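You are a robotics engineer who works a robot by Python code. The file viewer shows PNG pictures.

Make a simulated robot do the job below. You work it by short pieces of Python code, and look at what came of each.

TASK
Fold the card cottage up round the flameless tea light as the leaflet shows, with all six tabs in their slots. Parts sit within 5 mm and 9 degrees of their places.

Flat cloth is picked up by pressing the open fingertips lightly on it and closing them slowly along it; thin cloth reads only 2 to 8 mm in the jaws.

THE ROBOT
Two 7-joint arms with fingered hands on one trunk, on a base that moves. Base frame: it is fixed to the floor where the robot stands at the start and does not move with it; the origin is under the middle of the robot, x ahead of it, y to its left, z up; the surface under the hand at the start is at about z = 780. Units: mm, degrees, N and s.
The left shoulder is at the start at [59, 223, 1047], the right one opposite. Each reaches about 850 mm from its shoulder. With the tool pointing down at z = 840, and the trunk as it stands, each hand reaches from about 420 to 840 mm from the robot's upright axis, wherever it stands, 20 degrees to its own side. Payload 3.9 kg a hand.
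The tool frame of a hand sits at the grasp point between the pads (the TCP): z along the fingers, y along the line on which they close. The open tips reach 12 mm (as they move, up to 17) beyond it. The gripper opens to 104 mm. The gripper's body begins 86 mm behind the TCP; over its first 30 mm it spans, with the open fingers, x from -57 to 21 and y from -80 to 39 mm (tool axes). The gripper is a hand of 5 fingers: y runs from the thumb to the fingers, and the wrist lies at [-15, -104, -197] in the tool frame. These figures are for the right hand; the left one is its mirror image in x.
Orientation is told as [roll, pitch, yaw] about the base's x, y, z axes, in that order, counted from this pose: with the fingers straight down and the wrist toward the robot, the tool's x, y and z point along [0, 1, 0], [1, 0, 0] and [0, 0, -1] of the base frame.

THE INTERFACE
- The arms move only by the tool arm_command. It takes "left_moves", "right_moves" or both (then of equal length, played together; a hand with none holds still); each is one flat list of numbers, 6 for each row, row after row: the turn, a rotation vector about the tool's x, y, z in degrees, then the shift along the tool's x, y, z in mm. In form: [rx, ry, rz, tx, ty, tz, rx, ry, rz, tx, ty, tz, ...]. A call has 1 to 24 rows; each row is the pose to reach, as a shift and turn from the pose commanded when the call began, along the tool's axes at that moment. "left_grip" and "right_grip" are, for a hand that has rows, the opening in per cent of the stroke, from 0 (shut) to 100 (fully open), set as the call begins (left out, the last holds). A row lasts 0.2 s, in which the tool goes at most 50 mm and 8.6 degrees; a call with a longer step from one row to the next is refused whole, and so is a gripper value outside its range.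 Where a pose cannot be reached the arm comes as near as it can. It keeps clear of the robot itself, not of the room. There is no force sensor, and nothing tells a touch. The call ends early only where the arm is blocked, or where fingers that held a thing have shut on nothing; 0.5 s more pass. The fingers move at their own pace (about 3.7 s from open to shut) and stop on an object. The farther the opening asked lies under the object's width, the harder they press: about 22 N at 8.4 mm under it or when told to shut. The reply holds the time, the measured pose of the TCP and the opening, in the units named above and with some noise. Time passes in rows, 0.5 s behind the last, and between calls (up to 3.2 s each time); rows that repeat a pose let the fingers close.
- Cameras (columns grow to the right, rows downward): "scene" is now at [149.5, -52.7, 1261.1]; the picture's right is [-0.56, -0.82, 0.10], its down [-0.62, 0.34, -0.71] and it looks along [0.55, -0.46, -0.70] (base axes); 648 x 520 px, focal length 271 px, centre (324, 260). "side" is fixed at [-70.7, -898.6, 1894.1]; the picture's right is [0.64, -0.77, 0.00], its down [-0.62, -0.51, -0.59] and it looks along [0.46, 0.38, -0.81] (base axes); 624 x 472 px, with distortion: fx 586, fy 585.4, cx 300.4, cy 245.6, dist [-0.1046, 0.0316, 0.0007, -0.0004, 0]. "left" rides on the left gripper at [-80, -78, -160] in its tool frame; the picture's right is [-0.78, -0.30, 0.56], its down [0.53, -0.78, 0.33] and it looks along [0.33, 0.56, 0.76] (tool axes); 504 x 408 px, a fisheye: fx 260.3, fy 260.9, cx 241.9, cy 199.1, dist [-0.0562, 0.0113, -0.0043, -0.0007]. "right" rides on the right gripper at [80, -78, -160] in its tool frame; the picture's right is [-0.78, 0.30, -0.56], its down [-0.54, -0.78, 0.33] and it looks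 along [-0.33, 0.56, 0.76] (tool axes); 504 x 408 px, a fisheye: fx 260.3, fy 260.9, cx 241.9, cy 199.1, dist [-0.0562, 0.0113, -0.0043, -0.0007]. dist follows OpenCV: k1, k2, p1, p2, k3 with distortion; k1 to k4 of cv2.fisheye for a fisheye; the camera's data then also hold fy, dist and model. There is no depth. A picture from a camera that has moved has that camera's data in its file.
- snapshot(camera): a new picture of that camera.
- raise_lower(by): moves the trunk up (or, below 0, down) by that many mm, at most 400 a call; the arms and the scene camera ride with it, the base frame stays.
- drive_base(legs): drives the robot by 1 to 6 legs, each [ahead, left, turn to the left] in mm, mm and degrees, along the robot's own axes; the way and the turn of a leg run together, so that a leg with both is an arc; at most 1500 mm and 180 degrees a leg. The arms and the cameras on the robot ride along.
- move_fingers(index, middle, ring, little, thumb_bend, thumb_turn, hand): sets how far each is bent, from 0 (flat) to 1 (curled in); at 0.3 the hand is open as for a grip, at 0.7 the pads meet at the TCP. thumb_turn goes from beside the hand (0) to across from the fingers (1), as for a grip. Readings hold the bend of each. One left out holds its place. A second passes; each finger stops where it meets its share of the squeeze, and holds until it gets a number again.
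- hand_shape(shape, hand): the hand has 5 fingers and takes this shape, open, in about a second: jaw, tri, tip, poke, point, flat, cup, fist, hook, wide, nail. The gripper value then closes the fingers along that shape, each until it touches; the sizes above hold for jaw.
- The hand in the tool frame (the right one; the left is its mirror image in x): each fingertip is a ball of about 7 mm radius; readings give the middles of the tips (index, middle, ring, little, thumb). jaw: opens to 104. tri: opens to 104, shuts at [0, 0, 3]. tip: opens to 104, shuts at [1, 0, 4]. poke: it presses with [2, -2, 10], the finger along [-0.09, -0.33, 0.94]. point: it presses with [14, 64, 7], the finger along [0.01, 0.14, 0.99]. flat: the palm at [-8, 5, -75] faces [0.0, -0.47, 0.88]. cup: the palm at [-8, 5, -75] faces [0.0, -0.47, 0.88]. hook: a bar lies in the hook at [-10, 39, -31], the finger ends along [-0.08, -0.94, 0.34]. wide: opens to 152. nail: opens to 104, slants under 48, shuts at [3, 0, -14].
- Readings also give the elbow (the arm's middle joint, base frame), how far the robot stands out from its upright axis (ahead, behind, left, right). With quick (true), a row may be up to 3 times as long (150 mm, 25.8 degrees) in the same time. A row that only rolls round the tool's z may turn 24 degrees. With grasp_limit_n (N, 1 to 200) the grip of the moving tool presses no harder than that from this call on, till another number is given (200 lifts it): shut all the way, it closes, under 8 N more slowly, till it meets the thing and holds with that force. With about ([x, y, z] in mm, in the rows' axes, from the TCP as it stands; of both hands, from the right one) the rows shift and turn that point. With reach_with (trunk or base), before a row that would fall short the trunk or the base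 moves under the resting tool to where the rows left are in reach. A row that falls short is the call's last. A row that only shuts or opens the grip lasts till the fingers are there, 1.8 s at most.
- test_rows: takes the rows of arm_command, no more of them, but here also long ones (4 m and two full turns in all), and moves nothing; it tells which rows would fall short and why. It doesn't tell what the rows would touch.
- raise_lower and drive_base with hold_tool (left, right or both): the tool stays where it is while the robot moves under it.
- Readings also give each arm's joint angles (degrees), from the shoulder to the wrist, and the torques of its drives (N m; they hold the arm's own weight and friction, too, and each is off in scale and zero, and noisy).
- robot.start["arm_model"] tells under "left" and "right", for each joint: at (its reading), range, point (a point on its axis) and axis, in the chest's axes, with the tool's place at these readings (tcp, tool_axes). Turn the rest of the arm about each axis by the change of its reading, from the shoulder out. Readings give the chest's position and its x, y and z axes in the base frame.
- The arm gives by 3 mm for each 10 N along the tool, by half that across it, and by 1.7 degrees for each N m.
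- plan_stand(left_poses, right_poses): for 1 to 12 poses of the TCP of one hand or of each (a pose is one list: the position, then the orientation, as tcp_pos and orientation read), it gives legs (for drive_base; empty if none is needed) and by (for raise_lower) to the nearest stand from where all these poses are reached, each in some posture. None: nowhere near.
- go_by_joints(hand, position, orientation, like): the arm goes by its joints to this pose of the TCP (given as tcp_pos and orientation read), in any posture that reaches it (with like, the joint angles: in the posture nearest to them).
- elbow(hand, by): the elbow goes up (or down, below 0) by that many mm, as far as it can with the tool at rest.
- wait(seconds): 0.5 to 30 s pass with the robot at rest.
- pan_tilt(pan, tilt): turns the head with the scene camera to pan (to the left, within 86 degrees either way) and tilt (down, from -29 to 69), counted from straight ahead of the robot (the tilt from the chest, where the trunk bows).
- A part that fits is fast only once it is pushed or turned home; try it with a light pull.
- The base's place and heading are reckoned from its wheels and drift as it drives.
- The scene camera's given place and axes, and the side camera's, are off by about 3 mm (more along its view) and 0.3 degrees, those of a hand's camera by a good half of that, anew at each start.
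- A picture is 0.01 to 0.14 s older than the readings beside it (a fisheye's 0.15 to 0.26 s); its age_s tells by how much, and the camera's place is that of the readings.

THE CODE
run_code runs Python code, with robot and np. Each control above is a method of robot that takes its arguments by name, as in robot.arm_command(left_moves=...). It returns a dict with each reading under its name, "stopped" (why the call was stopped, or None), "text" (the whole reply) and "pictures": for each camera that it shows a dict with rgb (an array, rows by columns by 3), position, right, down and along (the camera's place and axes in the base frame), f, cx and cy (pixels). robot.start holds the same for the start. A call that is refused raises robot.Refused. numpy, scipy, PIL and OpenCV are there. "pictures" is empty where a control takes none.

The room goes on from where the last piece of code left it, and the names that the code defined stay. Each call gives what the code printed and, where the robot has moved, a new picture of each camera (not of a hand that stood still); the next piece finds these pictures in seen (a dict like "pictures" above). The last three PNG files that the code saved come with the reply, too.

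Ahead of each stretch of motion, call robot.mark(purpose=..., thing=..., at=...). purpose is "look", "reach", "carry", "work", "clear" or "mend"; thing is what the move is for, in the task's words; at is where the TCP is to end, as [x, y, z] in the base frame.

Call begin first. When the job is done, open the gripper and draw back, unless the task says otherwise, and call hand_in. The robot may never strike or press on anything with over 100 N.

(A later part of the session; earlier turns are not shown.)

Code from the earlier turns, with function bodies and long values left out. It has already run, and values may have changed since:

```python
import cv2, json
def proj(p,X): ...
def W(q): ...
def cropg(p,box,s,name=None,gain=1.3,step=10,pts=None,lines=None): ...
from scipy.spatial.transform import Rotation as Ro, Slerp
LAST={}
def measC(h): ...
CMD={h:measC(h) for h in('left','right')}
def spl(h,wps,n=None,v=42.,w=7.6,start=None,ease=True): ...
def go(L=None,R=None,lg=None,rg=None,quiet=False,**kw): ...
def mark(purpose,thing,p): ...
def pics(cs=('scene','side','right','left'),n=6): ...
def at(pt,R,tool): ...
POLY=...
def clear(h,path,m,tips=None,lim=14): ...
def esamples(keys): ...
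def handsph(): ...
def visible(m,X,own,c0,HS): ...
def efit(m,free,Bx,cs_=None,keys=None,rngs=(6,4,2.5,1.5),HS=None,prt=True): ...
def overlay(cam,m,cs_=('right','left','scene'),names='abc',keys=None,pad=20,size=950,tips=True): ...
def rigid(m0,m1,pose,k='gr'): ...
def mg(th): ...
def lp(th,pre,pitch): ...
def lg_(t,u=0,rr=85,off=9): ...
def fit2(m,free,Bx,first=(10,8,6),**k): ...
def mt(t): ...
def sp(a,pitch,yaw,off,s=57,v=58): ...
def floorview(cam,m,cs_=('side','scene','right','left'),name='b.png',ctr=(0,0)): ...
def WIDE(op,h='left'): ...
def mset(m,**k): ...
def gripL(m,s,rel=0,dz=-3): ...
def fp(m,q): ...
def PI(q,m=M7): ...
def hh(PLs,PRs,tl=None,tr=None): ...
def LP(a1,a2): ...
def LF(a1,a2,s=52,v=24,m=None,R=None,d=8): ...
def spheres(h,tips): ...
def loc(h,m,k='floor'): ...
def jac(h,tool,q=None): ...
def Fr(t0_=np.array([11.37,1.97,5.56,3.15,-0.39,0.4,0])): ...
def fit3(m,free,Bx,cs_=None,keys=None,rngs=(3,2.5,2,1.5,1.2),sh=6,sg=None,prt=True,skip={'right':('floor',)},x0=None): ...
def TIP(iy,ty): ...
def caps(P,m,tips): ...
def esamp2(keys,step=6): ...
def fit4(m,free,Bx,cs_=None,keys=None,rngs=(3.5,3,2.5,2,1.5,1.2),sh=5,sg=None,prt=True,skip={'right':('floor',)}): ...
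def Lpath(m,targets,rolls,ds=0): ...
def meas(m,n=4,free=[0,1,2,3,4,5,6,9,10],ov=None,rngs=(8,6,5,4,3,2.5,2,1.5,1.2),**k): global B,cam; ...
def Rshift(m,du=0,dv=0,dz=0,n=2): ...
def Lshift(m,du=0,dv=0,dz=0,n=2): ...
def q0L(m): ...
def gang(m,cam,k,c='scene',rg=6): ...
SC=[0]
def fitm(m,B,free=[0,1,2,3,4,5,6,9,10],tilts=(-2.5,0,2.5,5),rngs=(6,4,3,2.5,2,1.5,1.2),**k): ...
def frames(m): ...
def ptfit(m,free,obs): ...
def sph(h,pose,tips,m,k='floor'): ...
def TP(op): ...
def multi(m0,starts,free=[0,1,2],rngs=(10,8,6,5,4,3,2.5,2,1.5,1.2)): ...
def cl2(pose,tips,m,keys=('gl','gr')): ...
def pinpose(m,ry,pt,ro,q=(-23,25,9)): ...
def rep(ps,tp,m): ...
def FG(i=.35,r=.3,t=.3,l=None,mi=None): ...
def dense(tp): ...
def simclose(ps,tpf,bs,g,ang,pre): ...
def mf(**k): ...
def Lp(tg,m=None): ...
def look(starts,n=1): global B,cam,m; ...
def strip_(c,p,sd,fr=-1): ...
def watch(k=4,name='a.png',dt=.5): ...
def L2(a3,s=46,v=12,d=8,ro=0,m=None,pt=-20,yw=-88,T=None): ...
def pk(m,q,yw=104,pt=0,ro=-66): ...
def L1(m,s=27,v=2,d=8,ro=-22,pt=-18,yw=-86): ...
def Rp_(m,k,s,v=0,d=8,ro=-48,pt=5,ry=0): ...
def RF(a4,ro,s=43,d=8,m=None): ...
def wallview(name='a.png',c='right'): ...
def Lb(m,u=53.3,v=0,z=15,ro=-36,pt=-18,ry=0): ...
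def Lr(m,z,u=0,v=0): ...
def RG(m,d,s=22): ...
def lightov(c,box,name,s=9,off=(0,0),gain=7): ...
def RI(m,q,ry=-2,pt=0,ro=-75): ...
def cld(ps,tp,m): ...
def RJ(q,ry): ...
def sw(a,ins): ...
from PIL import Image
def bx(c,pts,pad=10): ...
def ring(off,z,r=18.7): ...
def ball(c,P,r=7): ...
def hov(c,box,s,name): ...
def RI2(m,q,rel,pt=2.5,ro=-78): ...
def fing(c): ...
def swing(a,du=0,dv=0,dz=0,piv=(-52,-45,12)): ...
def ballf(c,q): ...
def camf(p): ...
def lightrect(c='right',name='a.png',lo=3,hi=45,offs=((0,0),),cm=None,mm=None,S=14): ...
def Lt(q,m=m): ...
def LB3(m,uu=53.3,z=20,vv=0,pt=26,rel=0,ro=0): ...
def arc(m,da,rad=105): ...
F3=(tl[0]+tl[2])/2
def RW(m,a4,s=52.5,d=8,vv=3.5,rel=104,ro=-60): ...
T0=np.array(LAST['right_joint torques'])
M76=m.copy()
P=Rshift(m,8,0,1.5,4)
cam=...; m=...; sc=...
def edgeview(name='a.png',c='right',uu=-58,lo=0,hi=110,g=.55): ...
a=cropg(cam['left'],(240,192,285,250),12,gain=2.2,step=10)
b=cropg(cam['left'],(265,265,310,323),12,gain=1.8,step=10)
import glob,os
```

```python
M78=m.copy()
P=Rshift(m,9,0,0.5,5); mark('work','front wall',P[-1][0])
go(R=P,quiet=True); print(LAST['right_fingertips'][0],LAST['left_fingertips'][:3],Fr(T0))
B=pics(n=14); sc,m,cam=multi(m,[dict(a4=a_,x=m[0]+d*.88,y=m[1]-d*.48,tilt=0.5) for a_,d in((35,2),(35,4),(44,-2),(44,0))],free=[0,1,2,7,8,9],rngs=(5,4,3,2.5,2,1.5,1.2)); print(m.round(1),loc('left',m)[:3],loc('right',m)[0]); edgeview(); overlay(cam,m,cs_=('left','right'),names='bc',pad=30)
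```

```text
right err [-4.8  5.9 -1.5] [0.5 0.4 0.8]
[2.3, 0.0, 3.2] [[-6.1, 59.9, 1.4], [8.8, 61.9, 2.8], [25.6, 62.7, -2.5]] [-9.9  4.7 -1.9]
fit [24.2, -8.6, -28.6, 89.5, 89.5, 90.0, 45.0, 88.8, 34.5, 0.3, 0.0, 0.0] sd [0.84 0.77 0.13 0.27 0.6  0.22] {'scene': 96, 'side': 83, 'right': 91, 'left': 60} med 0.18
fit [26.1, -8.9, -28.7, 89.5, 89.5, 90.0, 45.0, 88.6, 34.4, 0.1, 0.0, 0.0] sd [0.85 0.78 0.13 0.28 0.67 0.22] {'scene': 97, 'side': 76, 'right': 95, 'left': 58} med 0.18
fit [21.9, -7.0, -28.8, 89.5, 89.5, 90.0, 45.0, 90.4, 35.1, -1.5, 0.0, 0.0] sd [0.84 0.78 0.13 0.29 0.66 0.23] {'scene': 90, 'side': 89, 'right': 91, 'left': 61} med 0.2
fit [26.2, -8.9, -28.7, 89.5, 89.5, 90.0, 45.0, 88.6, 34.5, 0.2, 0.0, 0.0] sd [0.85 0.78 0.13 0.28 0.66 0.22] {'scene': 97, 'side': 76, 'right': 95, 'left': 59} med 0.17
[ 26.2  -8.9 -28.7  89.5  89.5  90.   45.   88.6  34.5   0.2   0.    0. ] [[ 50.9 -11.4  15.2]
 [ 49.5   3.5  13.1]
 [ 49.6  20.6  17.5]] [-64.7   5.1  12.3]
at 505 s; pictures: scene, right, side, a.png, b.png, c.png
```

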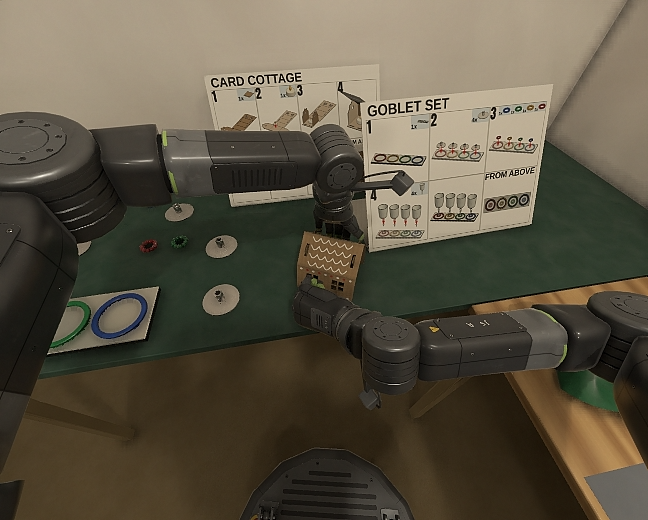

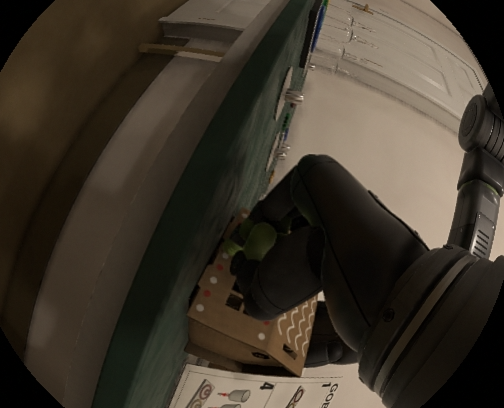

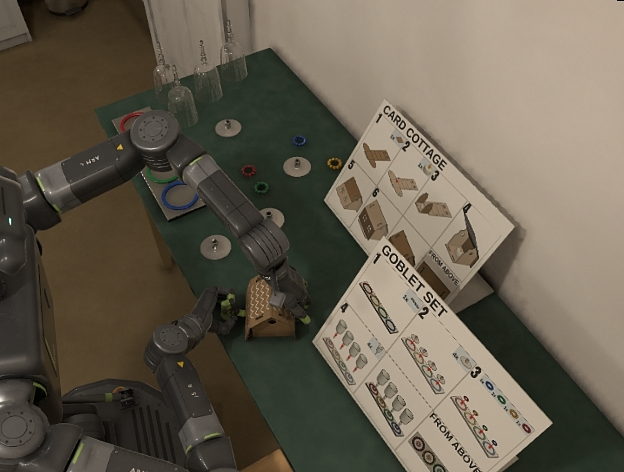

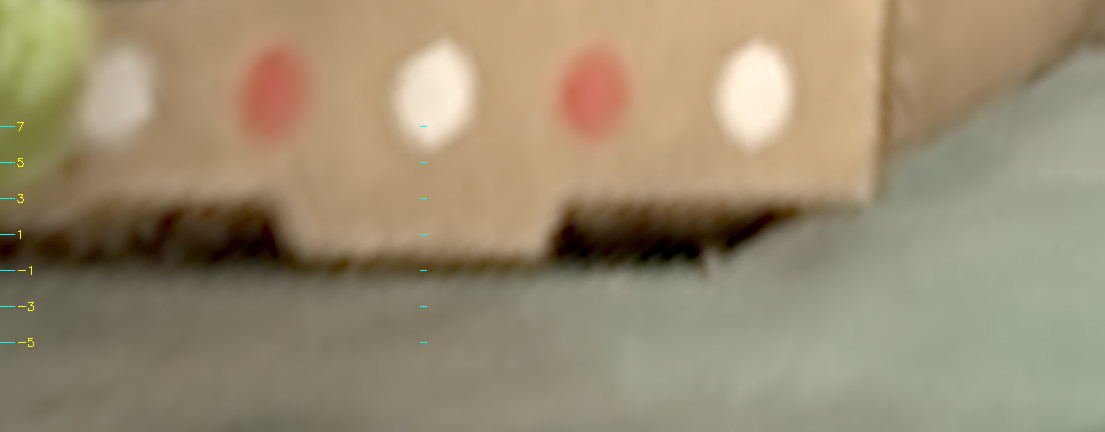

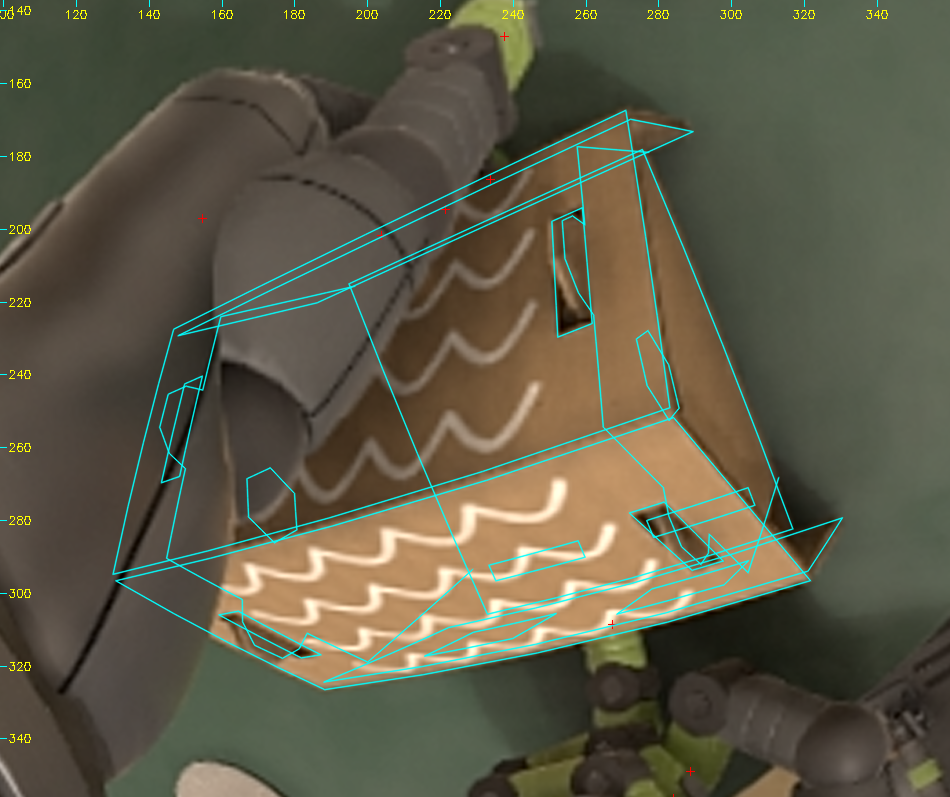

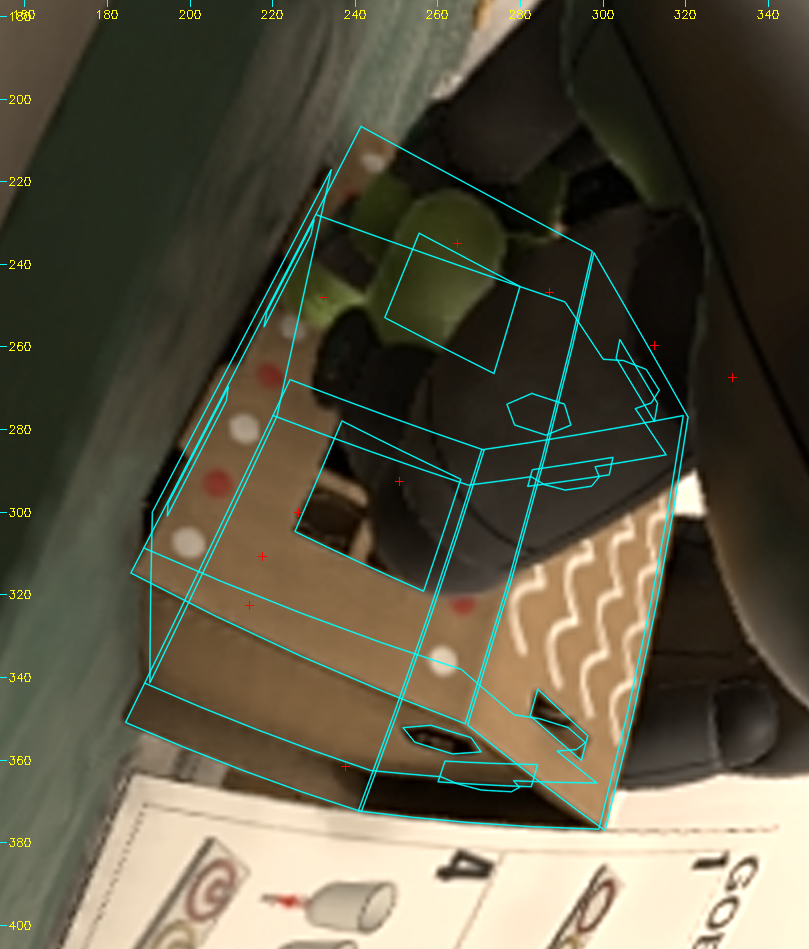

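```python
M79=m.copy(); mb=mset(M76,yaw=-28.0)
o,u,v,n=frames(mb)['floor']; Fm=np.array([u,v,n])
pl0,Rl=CMD['left']; Rl2=Ro.from_euler('z',-3,degrees=True).as_matrix()@Rl
c0=pl0+Rl@F3
def Lq(du,dz): return at(c0+du*u+[0,0,dz],Rl2,F3)
pr1=RW(mb,29,53.5,vv=4)
PR=spl('right',[pr1],n=5)+[pr1]*6
PL=[CMD['left']]*3+spl('left',[Lq(8,3),Lq(10,22),Lq(8,37),Lq(2,38)],n=8)
mark('work','front wall',pr1[0])
go(L=PL,R=PR,quiet=True); print(LAST['right_fingertips'][0],LAST['left_fingertips'][:3],Fr(T0))
B=pics(n=10); sc,m,cam=multi(mb,[dict(a4=a_,x=mb[0]+d*.88,y=mb[1]-d*.48) for a_,d in((29,0),(26,3),(23,6))],free=[0,1,2,7,8],rngs=(5,4,3,2.5,2,1.5,1.2)); print(m.round(1),loc('left',m)[:3],loc('right',m)[0]); edgeview(); overlay(cam,m,cs_=('left','right'),names='bc',pad=30)
```

```text
left err [-0.9 -0.6 -3.5] [ 0.4 -0.3 -0.3]
right err [ 1.1  2.4 -1. ] [ 0.2 -0.4  0.1]
[1.8, 2.7, 3.5] [[-6.2, 54.4, 3.6], [9.6, 50.7, 4.4], [26.1, 51.0, 1.2]] [ 0.6 -0.3 -1.2]
fit [10.5, 0.2, -25.7, 89.5, 89.5, 90.0, 45.0, 89.5, 41.1, 0.0, 0.0, 0.0] sd [0.83 0.79 0.17 0.49 1.28] {'scene': 52, 'side': 48, 'right': 46, 'left': 18} med 0.29
fit [13.0, -2.6, -27.4, 89.5, 89.5, 90.0, 45.0, 86.3, 31.5, 0.0, 0.0, 0.0] sd [0.83 0.81 0.18 0.42 0.82] {'scene': 51, 'side': 64, 'right': 47, 'left': 14} med 0.31
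fit [15.7, -2.4, -26.8, 89.5, 89.5, 90.0, 45.0, 86.8, 34.4, 0.0, 0.0, 0.0] sd [0.84 0.81 0.18 0.43 0.83] {'scene': 57, 'side': 58, 'right': 47, 'left': 13} med 0.27
[ 15.7  -2.4 -26.8  89.5  89.5  90.   45.   86.8  34.4   0.    0.    0. ] [[ 52.2 -15.9  50.9]
 [ 47.   -0.5  52.1]
 [ 47.2  16.   54.9]] [-71.7   9.9  10.9]
at 508 s; pictures: scene, right, left, side, a.png, b.png, c.png
```

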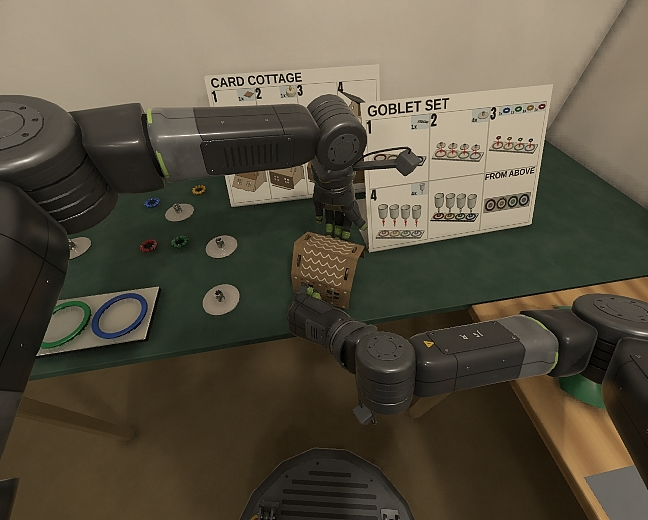

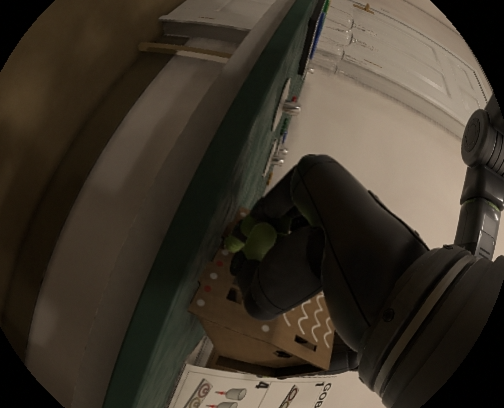

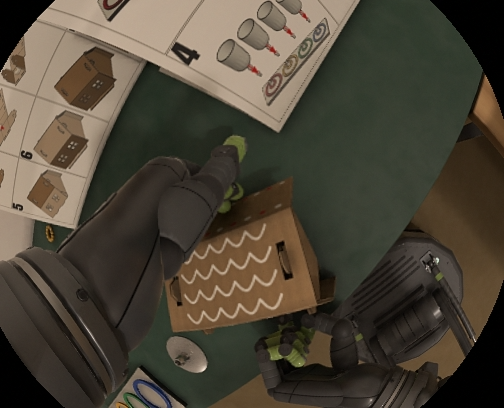

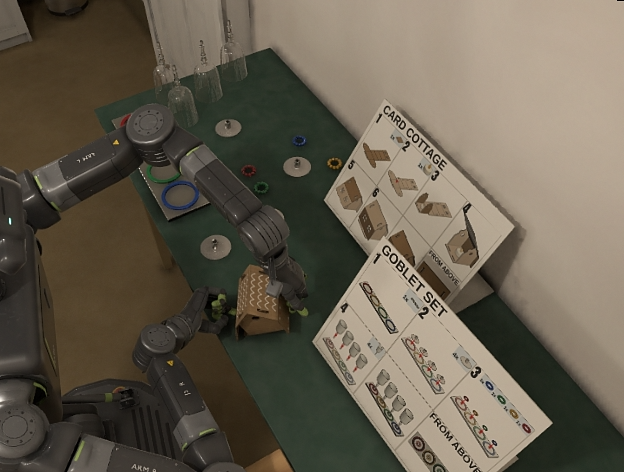

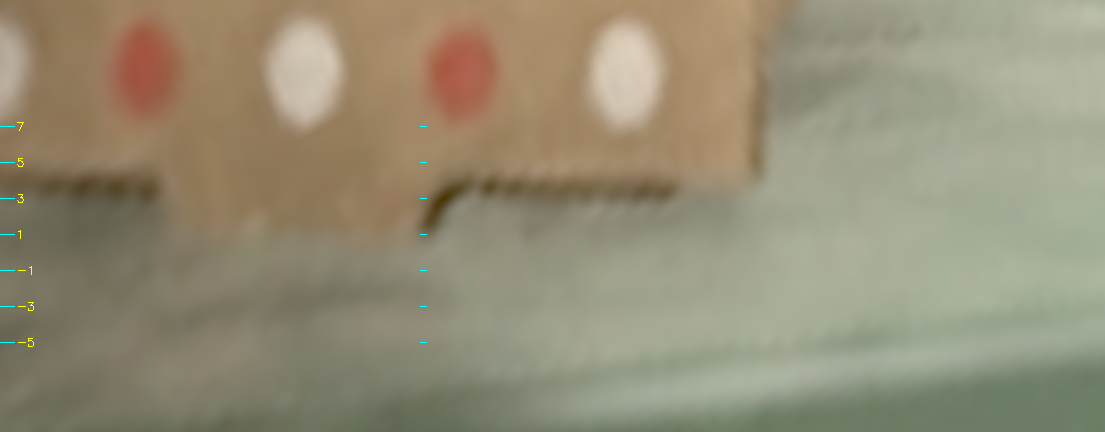

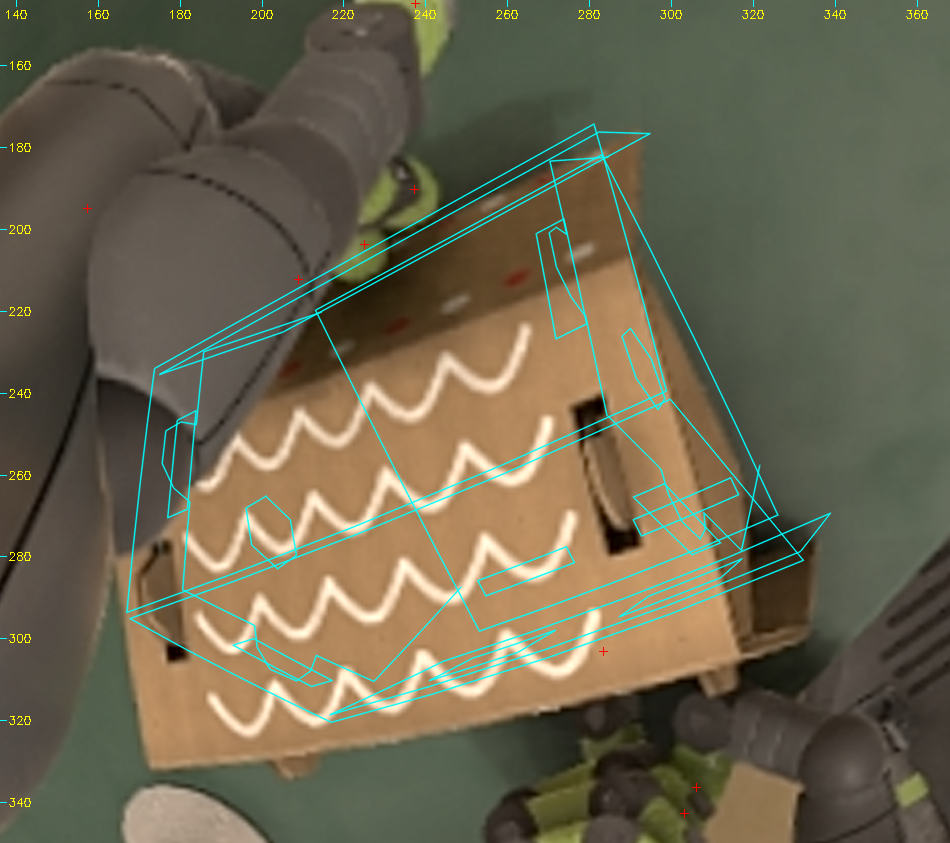

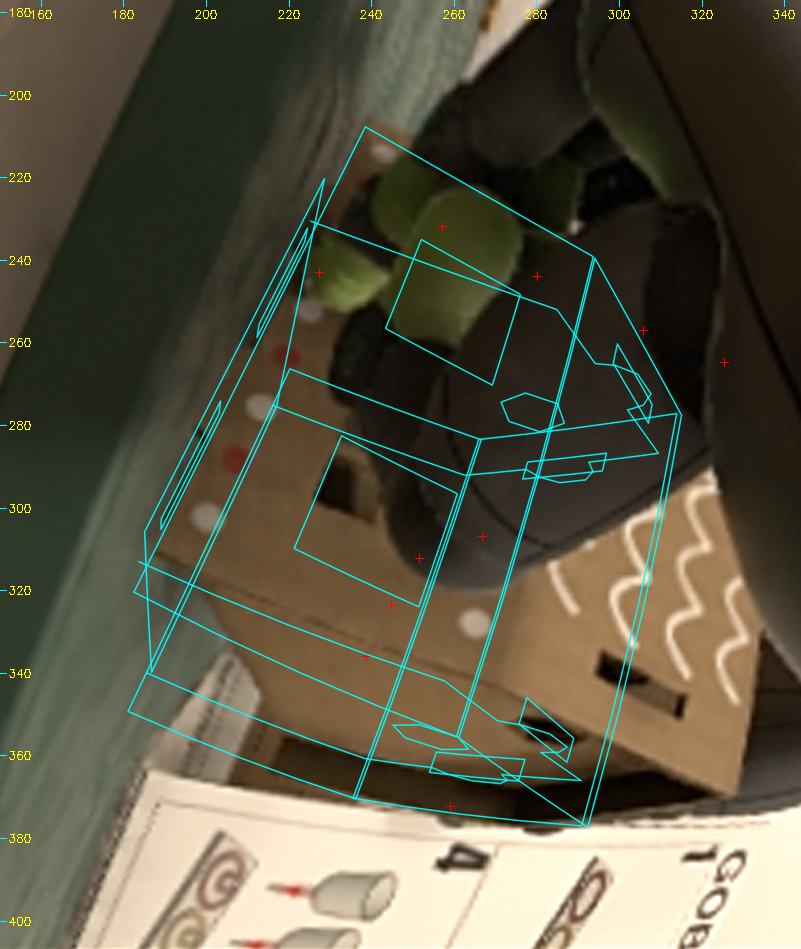

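```python
def tilted(mb,tl_,du=0,**k):
    m1=mset(mb,tilt=tl_,**k); o,u,v,n=frames(mb)['floor']; d=fp(mb,(-57,0,-1))+du*u-fp(m1,(-57,0,-1)); return mset(m1,x=m1[0]+d[0],y=m1[1]+d[1],z=m1[11]+d[2])
print(tilted(mb,-20).round(1),fp(tilted(mb,-20),(46,0,0)),fp(tilted(mb,-20),(-57,0,0)))
best=None
for tl_ in(-18,-21,-24):
  for du in(0,4):
    mm,cc=fit4(tilted(mb,tl_,du,a4=33,yaw=-30),[0,1,2,7,8,9,11],B,rngs=(10,8,6,5,4,3,2.5,2,1.5,1.2))
    if best is None or SC[0]>best[0]: best=(SC[0],mm,cc)
sc,m,cam=best; print(sc,m.round(1),loc('left',m)[:3],loc('right',m)[0],fp(m,(-57,0,-1))); overlay(cam,m,cs_=('left','right'),names='bc',pad=30); edgeview()
```

```text
[ 13.   -1.9 -28.   89.5  89.5  90.   45.   89.   31.3 -20.    0.   -0. ] [ 48.44037145 -20.77974054 -34.28838214] [-37.01866032  24.65963268   0.93969262]
fit [20.3, -11.3, -30.0, 89.5, 89.5, 90.0, 45.0, 82.3, 42.9, -11.8, 0.0, -8.8] sd [1.06 0.9  0.19 0.49 0.7  0.43 1.15] {'scene': 45, 'side': 64, 'right': 35, 'left': 30} med 0.3
fit [17.7, -6.6, -26.7, 89.5, 89.5, 90.0, 45.0, 86.8, 40.4, -20.9, 0.0, -2.7] sd [1.02 0.85 0.22 0.52 0.88 0.3  1.08] {'scene': 41, 'side': 46, 'right': 26, 'left': 25} med 0.28
fit [16.7, -9.6, -31.0, 89.5, 89.5, 90.0, 45.0, 81.1, 48.6, -18.4, 0.0, -6.7] sd [1.01 0.85 0.19 0.46 0.67 0.3  1.04] {'scene': 45, 'side': 75, 'right': 23, 'left': 32} med 0.21
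fit [6.5, 0.1, -27.0, 89.5, 89.5, 90.0, 45.0, 101.6, 23.1, -34.0, 0.0, 13.7] sd [1.01 0.83 0.2  0.52 1.34 0.33 0.94] {'scene': 50, 'side': 41, 'right': 26, 'left': 38} med 0.33
fit [4.6, -1.2, -26.7, 89.5, 89.5, 90.0, 45.0, 91.9, 31.9, -34.5, 0.0, 4.4] sd [1.04 0.82 0.2  0.53 0.81 0.35 1.07] {'scene': 44, 'side': 48, 'right': 24, 'left': 35} med 0.27
fit [8.4, -3.7, -28.3, 89.5, 89.5, 90.0, 45.0, 92.1, 32.2, -28.7, 0.0, 3.8] sd [1.   0.83 0.19 0.45 0.8  0.31 0.95] {'scene': 45, 'side': 49, 'right': 30, 'left': 31} med 0.32
139.2422060644291 [ 16.7  -9.6 -31.   89.5  89.5  90.   45.   81.1  48.6 -18.4   0.   -6.7] [[24.7 -6.4 88. ]
 [18.4  8.6 87.1]
 [16.5 25.1 89.4]] [-81.6  10.3  10.3] [-32.17948421  19.75741713  -6.65640817]
at 508 s; pictures: b.png, c.png, a.png
```

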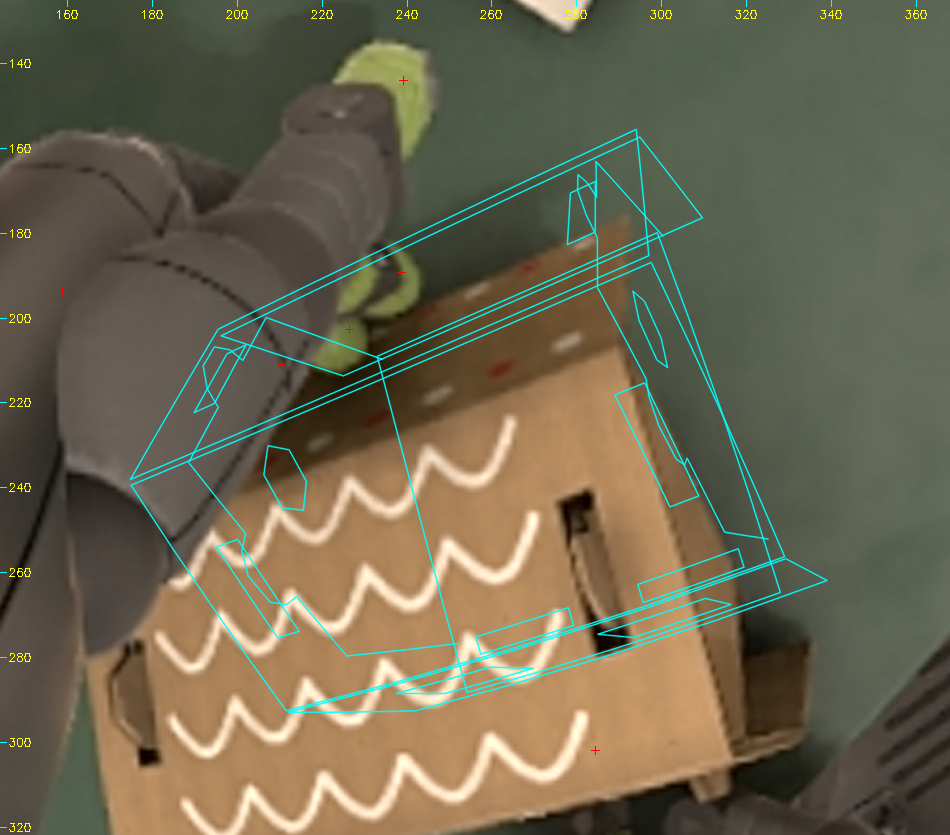

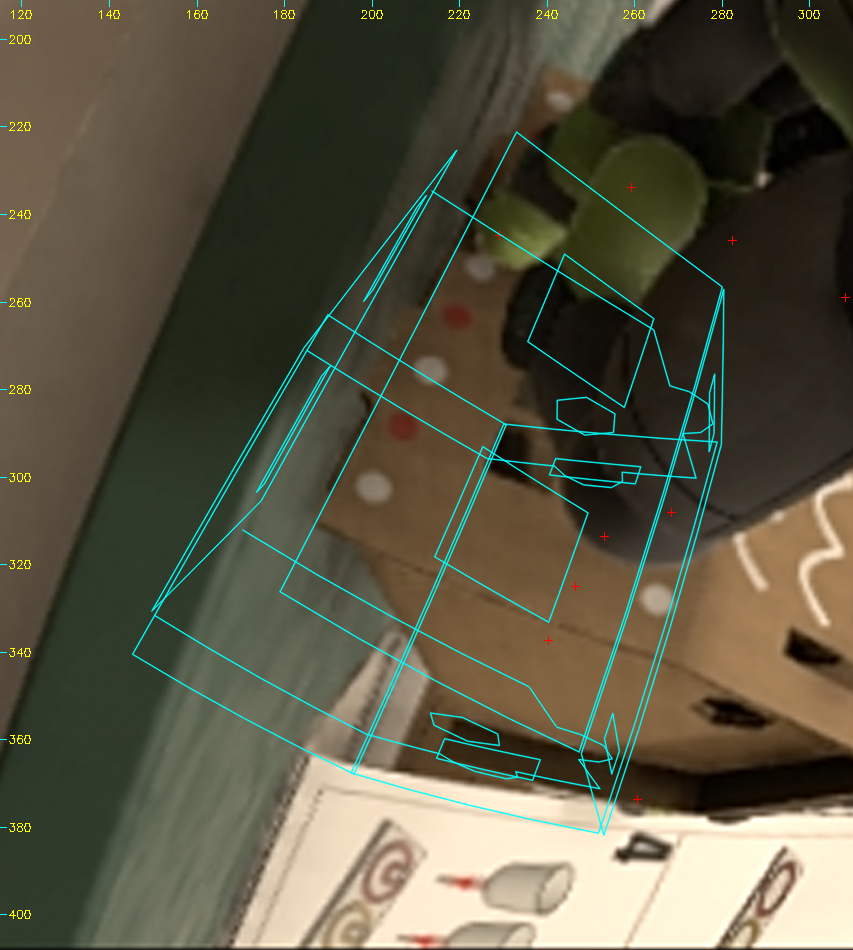

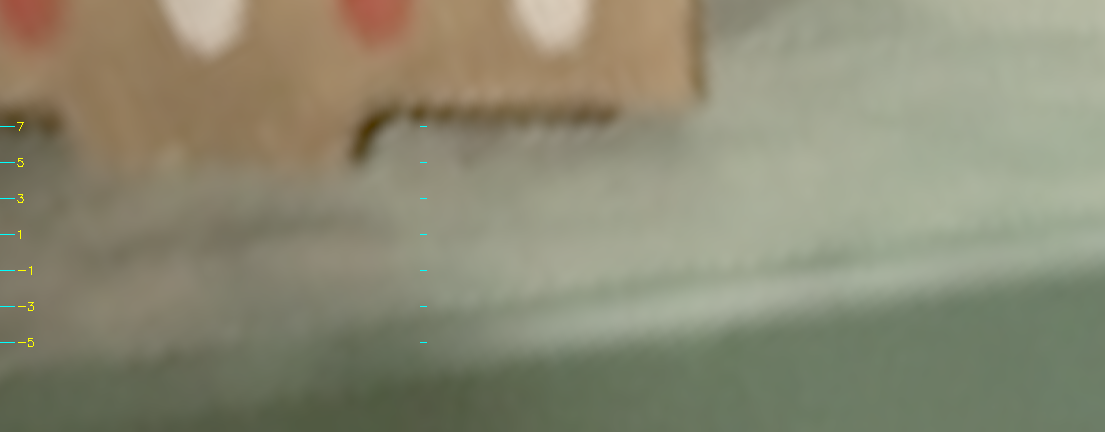

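```python
best=None
for tl_ in(17,20,23):
  for du in(-2,2):
    mm,cc=fit4(tilted(mb,tl_,du,a4=33,yaw=-31),[0,1,2,9,11],B,rngs=(10,8,6,5,4,3,2.5,2,1.5,1.2),prt=False)
    if best is None or SC[0]>best[0]: best=(SC[0],mm,cc)
sc,m,cam=best; m,cam=fit4(m,[0,1,2,7,8,9,10,11],B); print(sc,m.round(1),loc('left',m)[:3],loc('right',m)[0],fp(m,(-57,0,-1))); overlay(cam,m,cs_=('left','right'),names='bc',pad=30); edgeview()
clear('right',[measC('right')],m)
```

```text
fit [18.8, -4.2, -30.8, 89.5, 89.5, 90.0, 45.0, 90.1, 29.7, 19.1, 0.3, 0.9] sd [0.91 0.91 0.14 0.34 0.86 0.26 0.14 0.78] {'scene': 135, 'side': 91, 'right': 73, 'left': 62} med 0.25
287.6838092138123 [ 18.8  -4.2 -30.8  89.5  89.5  90.   45.   90.1  29.7  19.1   0.3   0.9] [[ 60.4 -11.9  12.1]
 [ 54.8   3.   15.1]
 [ 54.8  19.6  18. ]] [-71.2   5.   15.2] [-30.22281388  24.93383719   1.20924681]
right {'floor': (12.8, 'iT', 0), 'r2': (12.9, 'lP', 0), 'front': (5.1, 'iT', 0), 'table': (4.4, 'iD', 0)}
at 508 s; pictures: b.png, c.png, a.png
```

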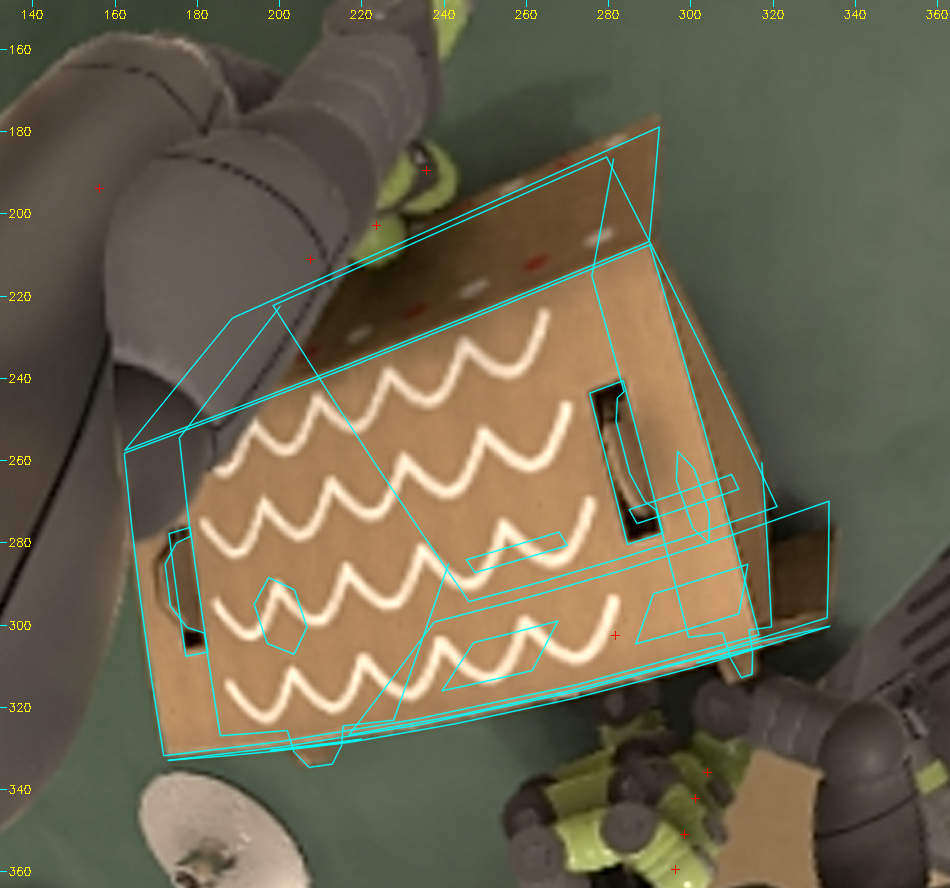

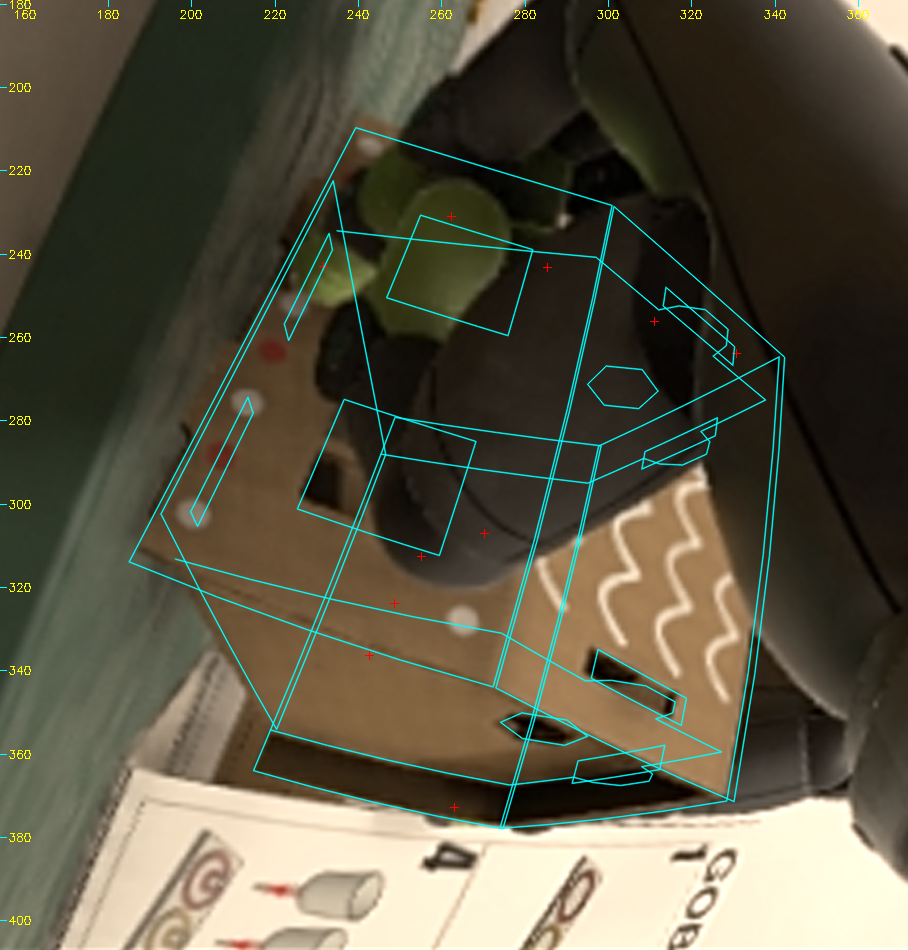

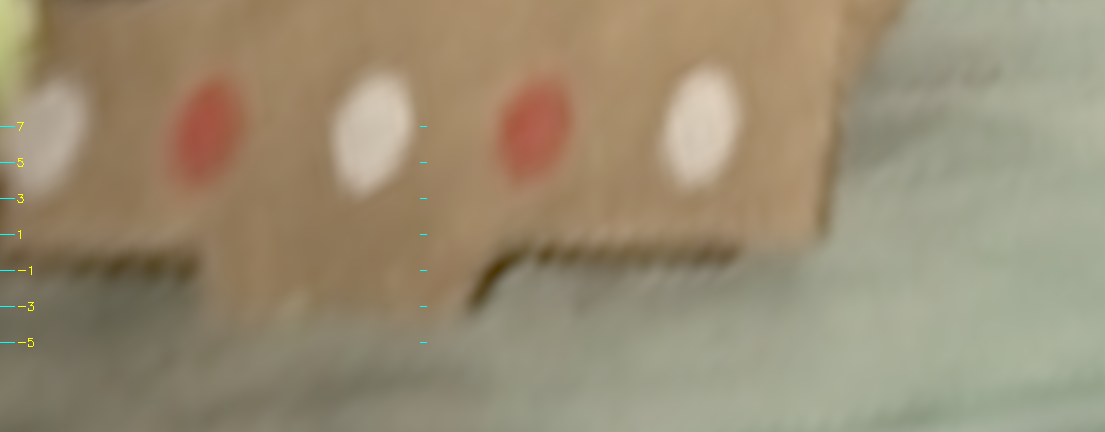

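```python
o,u,v,n=frames(mb)['floor']; Fm=np.array([u,v,n])
PL=spl('left',[Lq(6,26),Lq(8,14),Lq(8,3.5)],n=9)
mb2=mset(mb,x=17,y=-4,yaw=-30)
pr2=pk(mb2,(-96,2,24),mb2[2]+104,3,-60)
PR=[CMD['right']]*10+spl('right',[RW(mb2,22,53),RW(mb2,14,52),pr2],n=8); PL=PL+[PL[-1]]*9
mark('mend','card cottage',PL[-1][0])
go(L=PL,R=PR,quiet=True); print(LAST['right_fingertips'][0],LAST['left_fingertips'][:3],Fr(T0))
B=pics(n=14); sc,m,cam=multi(mb2,[dict(a4=a_,x=mb2[0]+d*.88,y=mb2[1]-d*.48) for a_,d in((14,0),(18,-4),(12,-7))],free=[0,1,2,7,8]); print(m.round(1),loc('left',m)[:3],loc('right',m)[0]); lightrect(); overlay(cam,m,cs_=('left','right'),names='bc',pad=30)
```

```text
left err [-1.2  1.9 -2.3] [ 0.5  0.  -0.2]
right err [ 0.5  0.7 -1. ] [0.2 0.  0. ]
[2.4, -1.3, 2.6] [[-6.2, 54.4, 3.6], [10.9, 49.8, 3.8], [26.1, 51.0, 1.2]] [ 2.2 -0.9 -1.2]
fit [16.8, -0.5, -31.1, 89.5, 89.5, 90.0, 45.0, 89.3, 17.4, 0.0, 0.0, 0.0] sd [0.74 0.75 0.12 0.23 0.45] {'scene': 128, 'side': 138, 'right': 102, 'left': 69} med 0.19
fit [16.7, -0.5, -31.1, 89.5, 89.5, 90.0, 45.0, 89.2, 17.5, 0.0, 0.0, 0.0] sd [0.74 0.75 0.12 0.23 0.45] {'scene': 127, 'side': 137, 'right': 103, 'left': 69} med 0.19
fit [16.7, -0.5, -31.1, 89.5, 89.5, 90.0, 45.0, 89.2, 17.5, 0.0, 0.0, 0.0] sd [0.74 0.75 0.12 0.23 0.45] {'scene': 127, 'side': 138, 'right': 102, 'left': 70} med 0.19
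[ 16.8  -0.5 -31.1  89.5  89.5  90.   45.   89.3  17.4   0.    0.    0. ] [[ 57.7 -11.8  17.4]
 [ 50.6   4.4  19.5]
 [ 50.2  19.7  21.3]] [-93.7  -3.5  22.7]
cam [-248. -122.   41.] right axis (u,v) [ 0.44 -0.9 ]
at 512 s; pictures: scene, right, left, side, a.png, b.png, c.png
```

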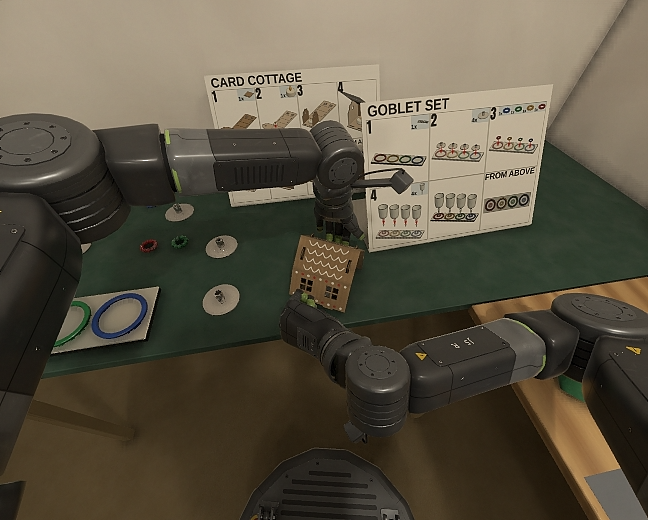

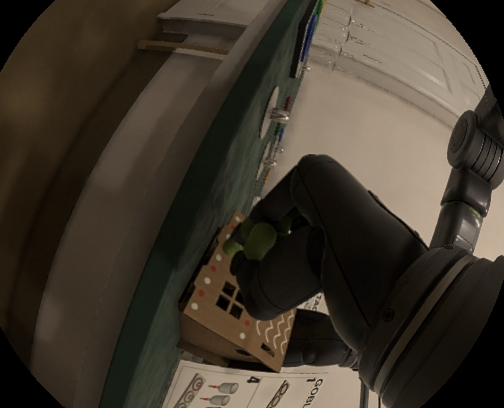

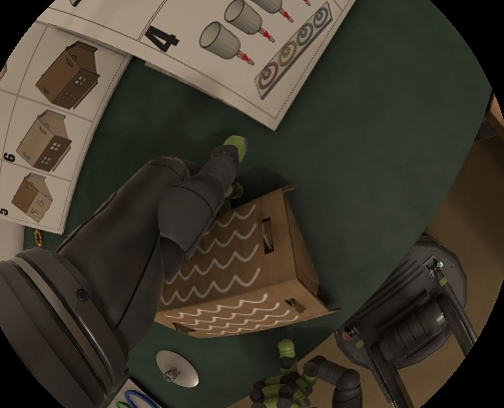

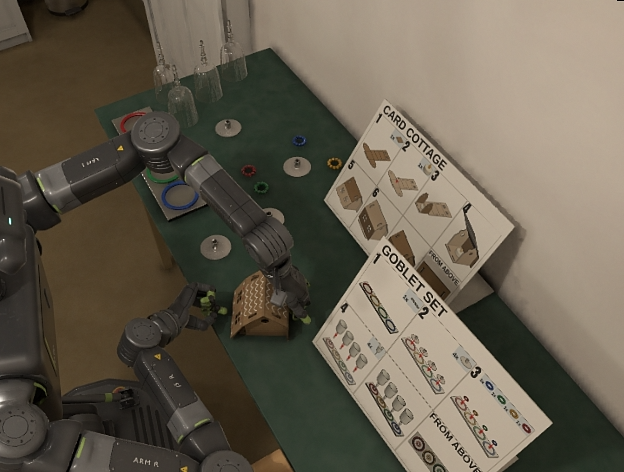

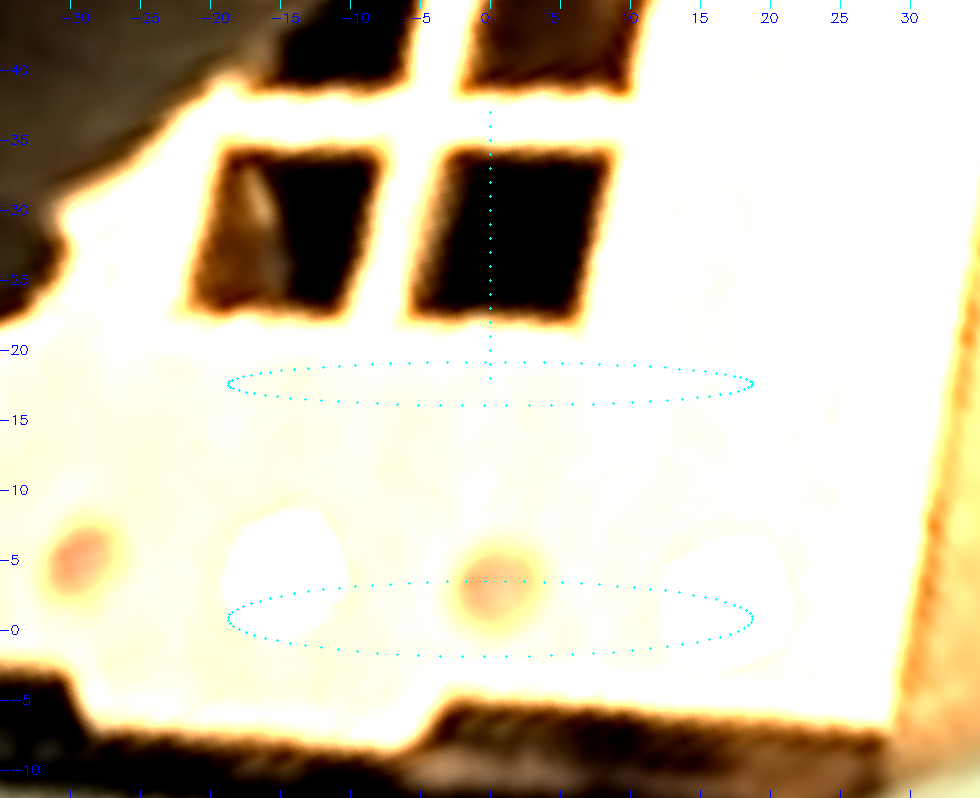

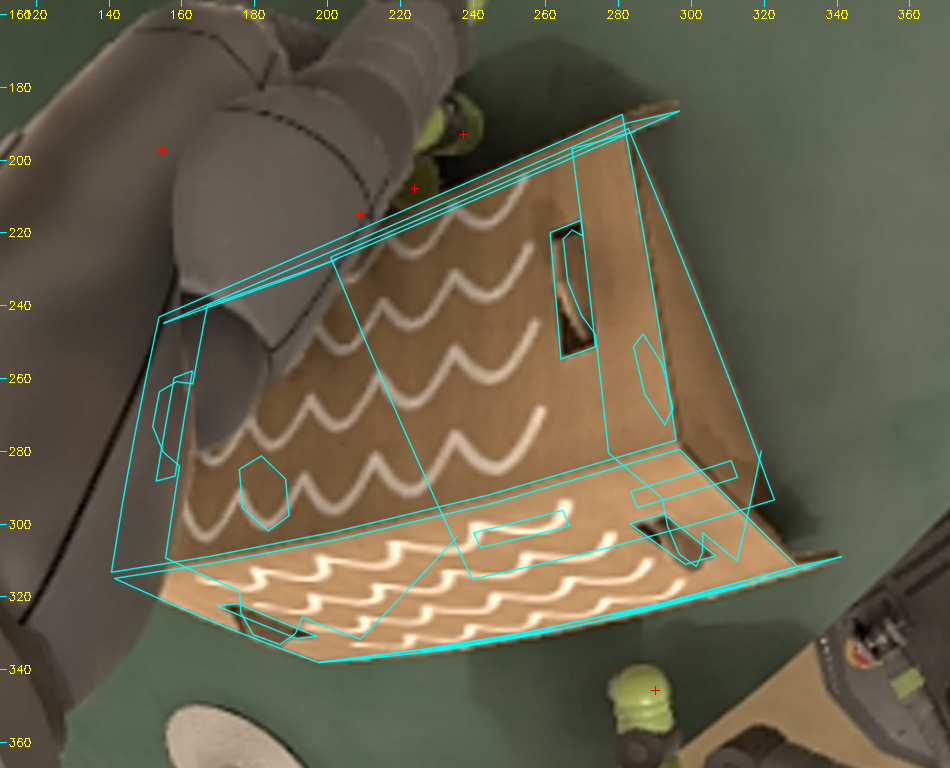

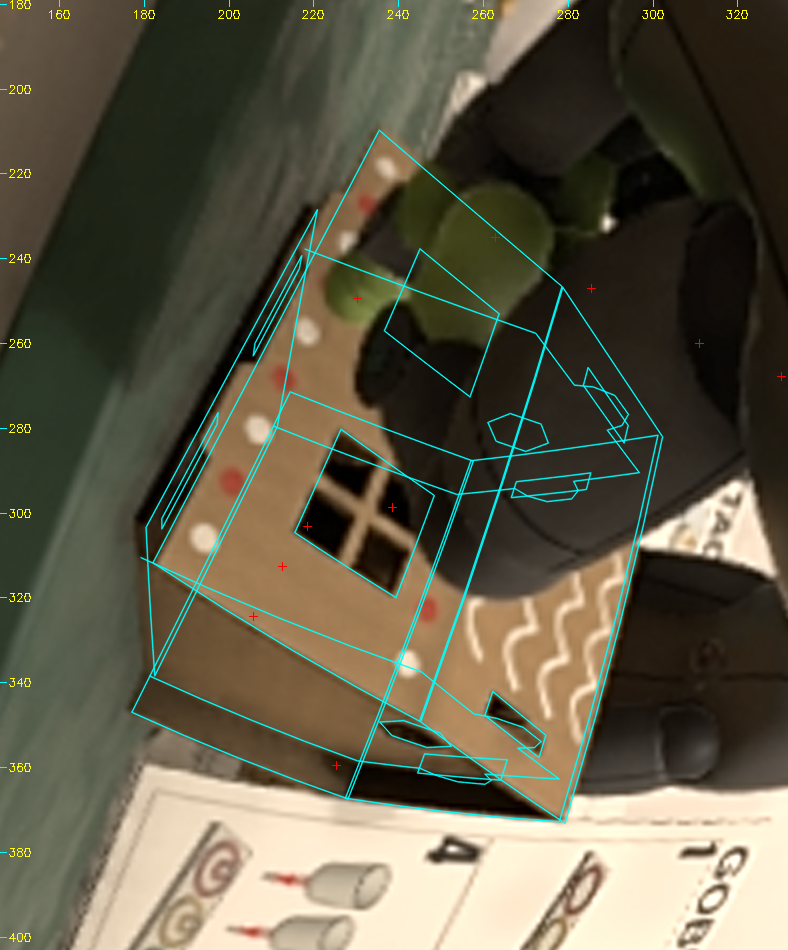

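```python
M80=m.copy(); LO=(-38,1); o,u,v,n=frames(m)['floor']; Fm=np.array([u,v,n])
tl=np.array(LAST['left_fingertips']); F3=(tl[0]+tl[2])/2
PL=spl('left',[LB3(m,63,24,3,pt=28,rel=6),LB3(m,64,48,1,pt=26,rel=2),LB3(m,57,57,1,pt=25,rel=0)],n=7)
mark('reach','back wall',PL[-1][0])
go(L=PL,quiet=True); print(LAST['left_fingertips'][:3])
B=pics(n=8); sc,m,cam=multi(m,[{}],free=[0,1,2,7,8],rngs=(6,5,4,3,2.5,2,1.5,1.2)); print(m.round(1),loc('left',m)[:3],loc('right',m)[0]); overlay(cam,m,cs_=('left',),names='b',pad=30)
```

```text
left err [ 0.1  2.2 -2.8] [ 0.5 -0.1 -0.2]
[[-6.0, 55.9, 4.3], [10.9, 49.8, 3.8], [26.1, 51.0, 1.2]]
fit [16.5, -0.6, -31.2, 89.5, 89.5, 90.0, 45.0, 89.1, 17.4, 0.0, 0.0, 0.0] sd [0.76 0.75 0.12 0.22 0.37] {'scene': 127, 'side': 143, 'right': 99, 'left': 127} med 0.18
[ 16.5  -0.6 -31.2  89.5  89.5  90.   45.   89.1  17.4   0.    0.    0. ] [[ 58.2 -12.6  49.9]
 [ 52.9   4.3  53. ]
 [ 55.1  19.4  55. ]] [-94.9  -1.   22.7]
at 514 s; pictures: scene, left, side, b.png
```

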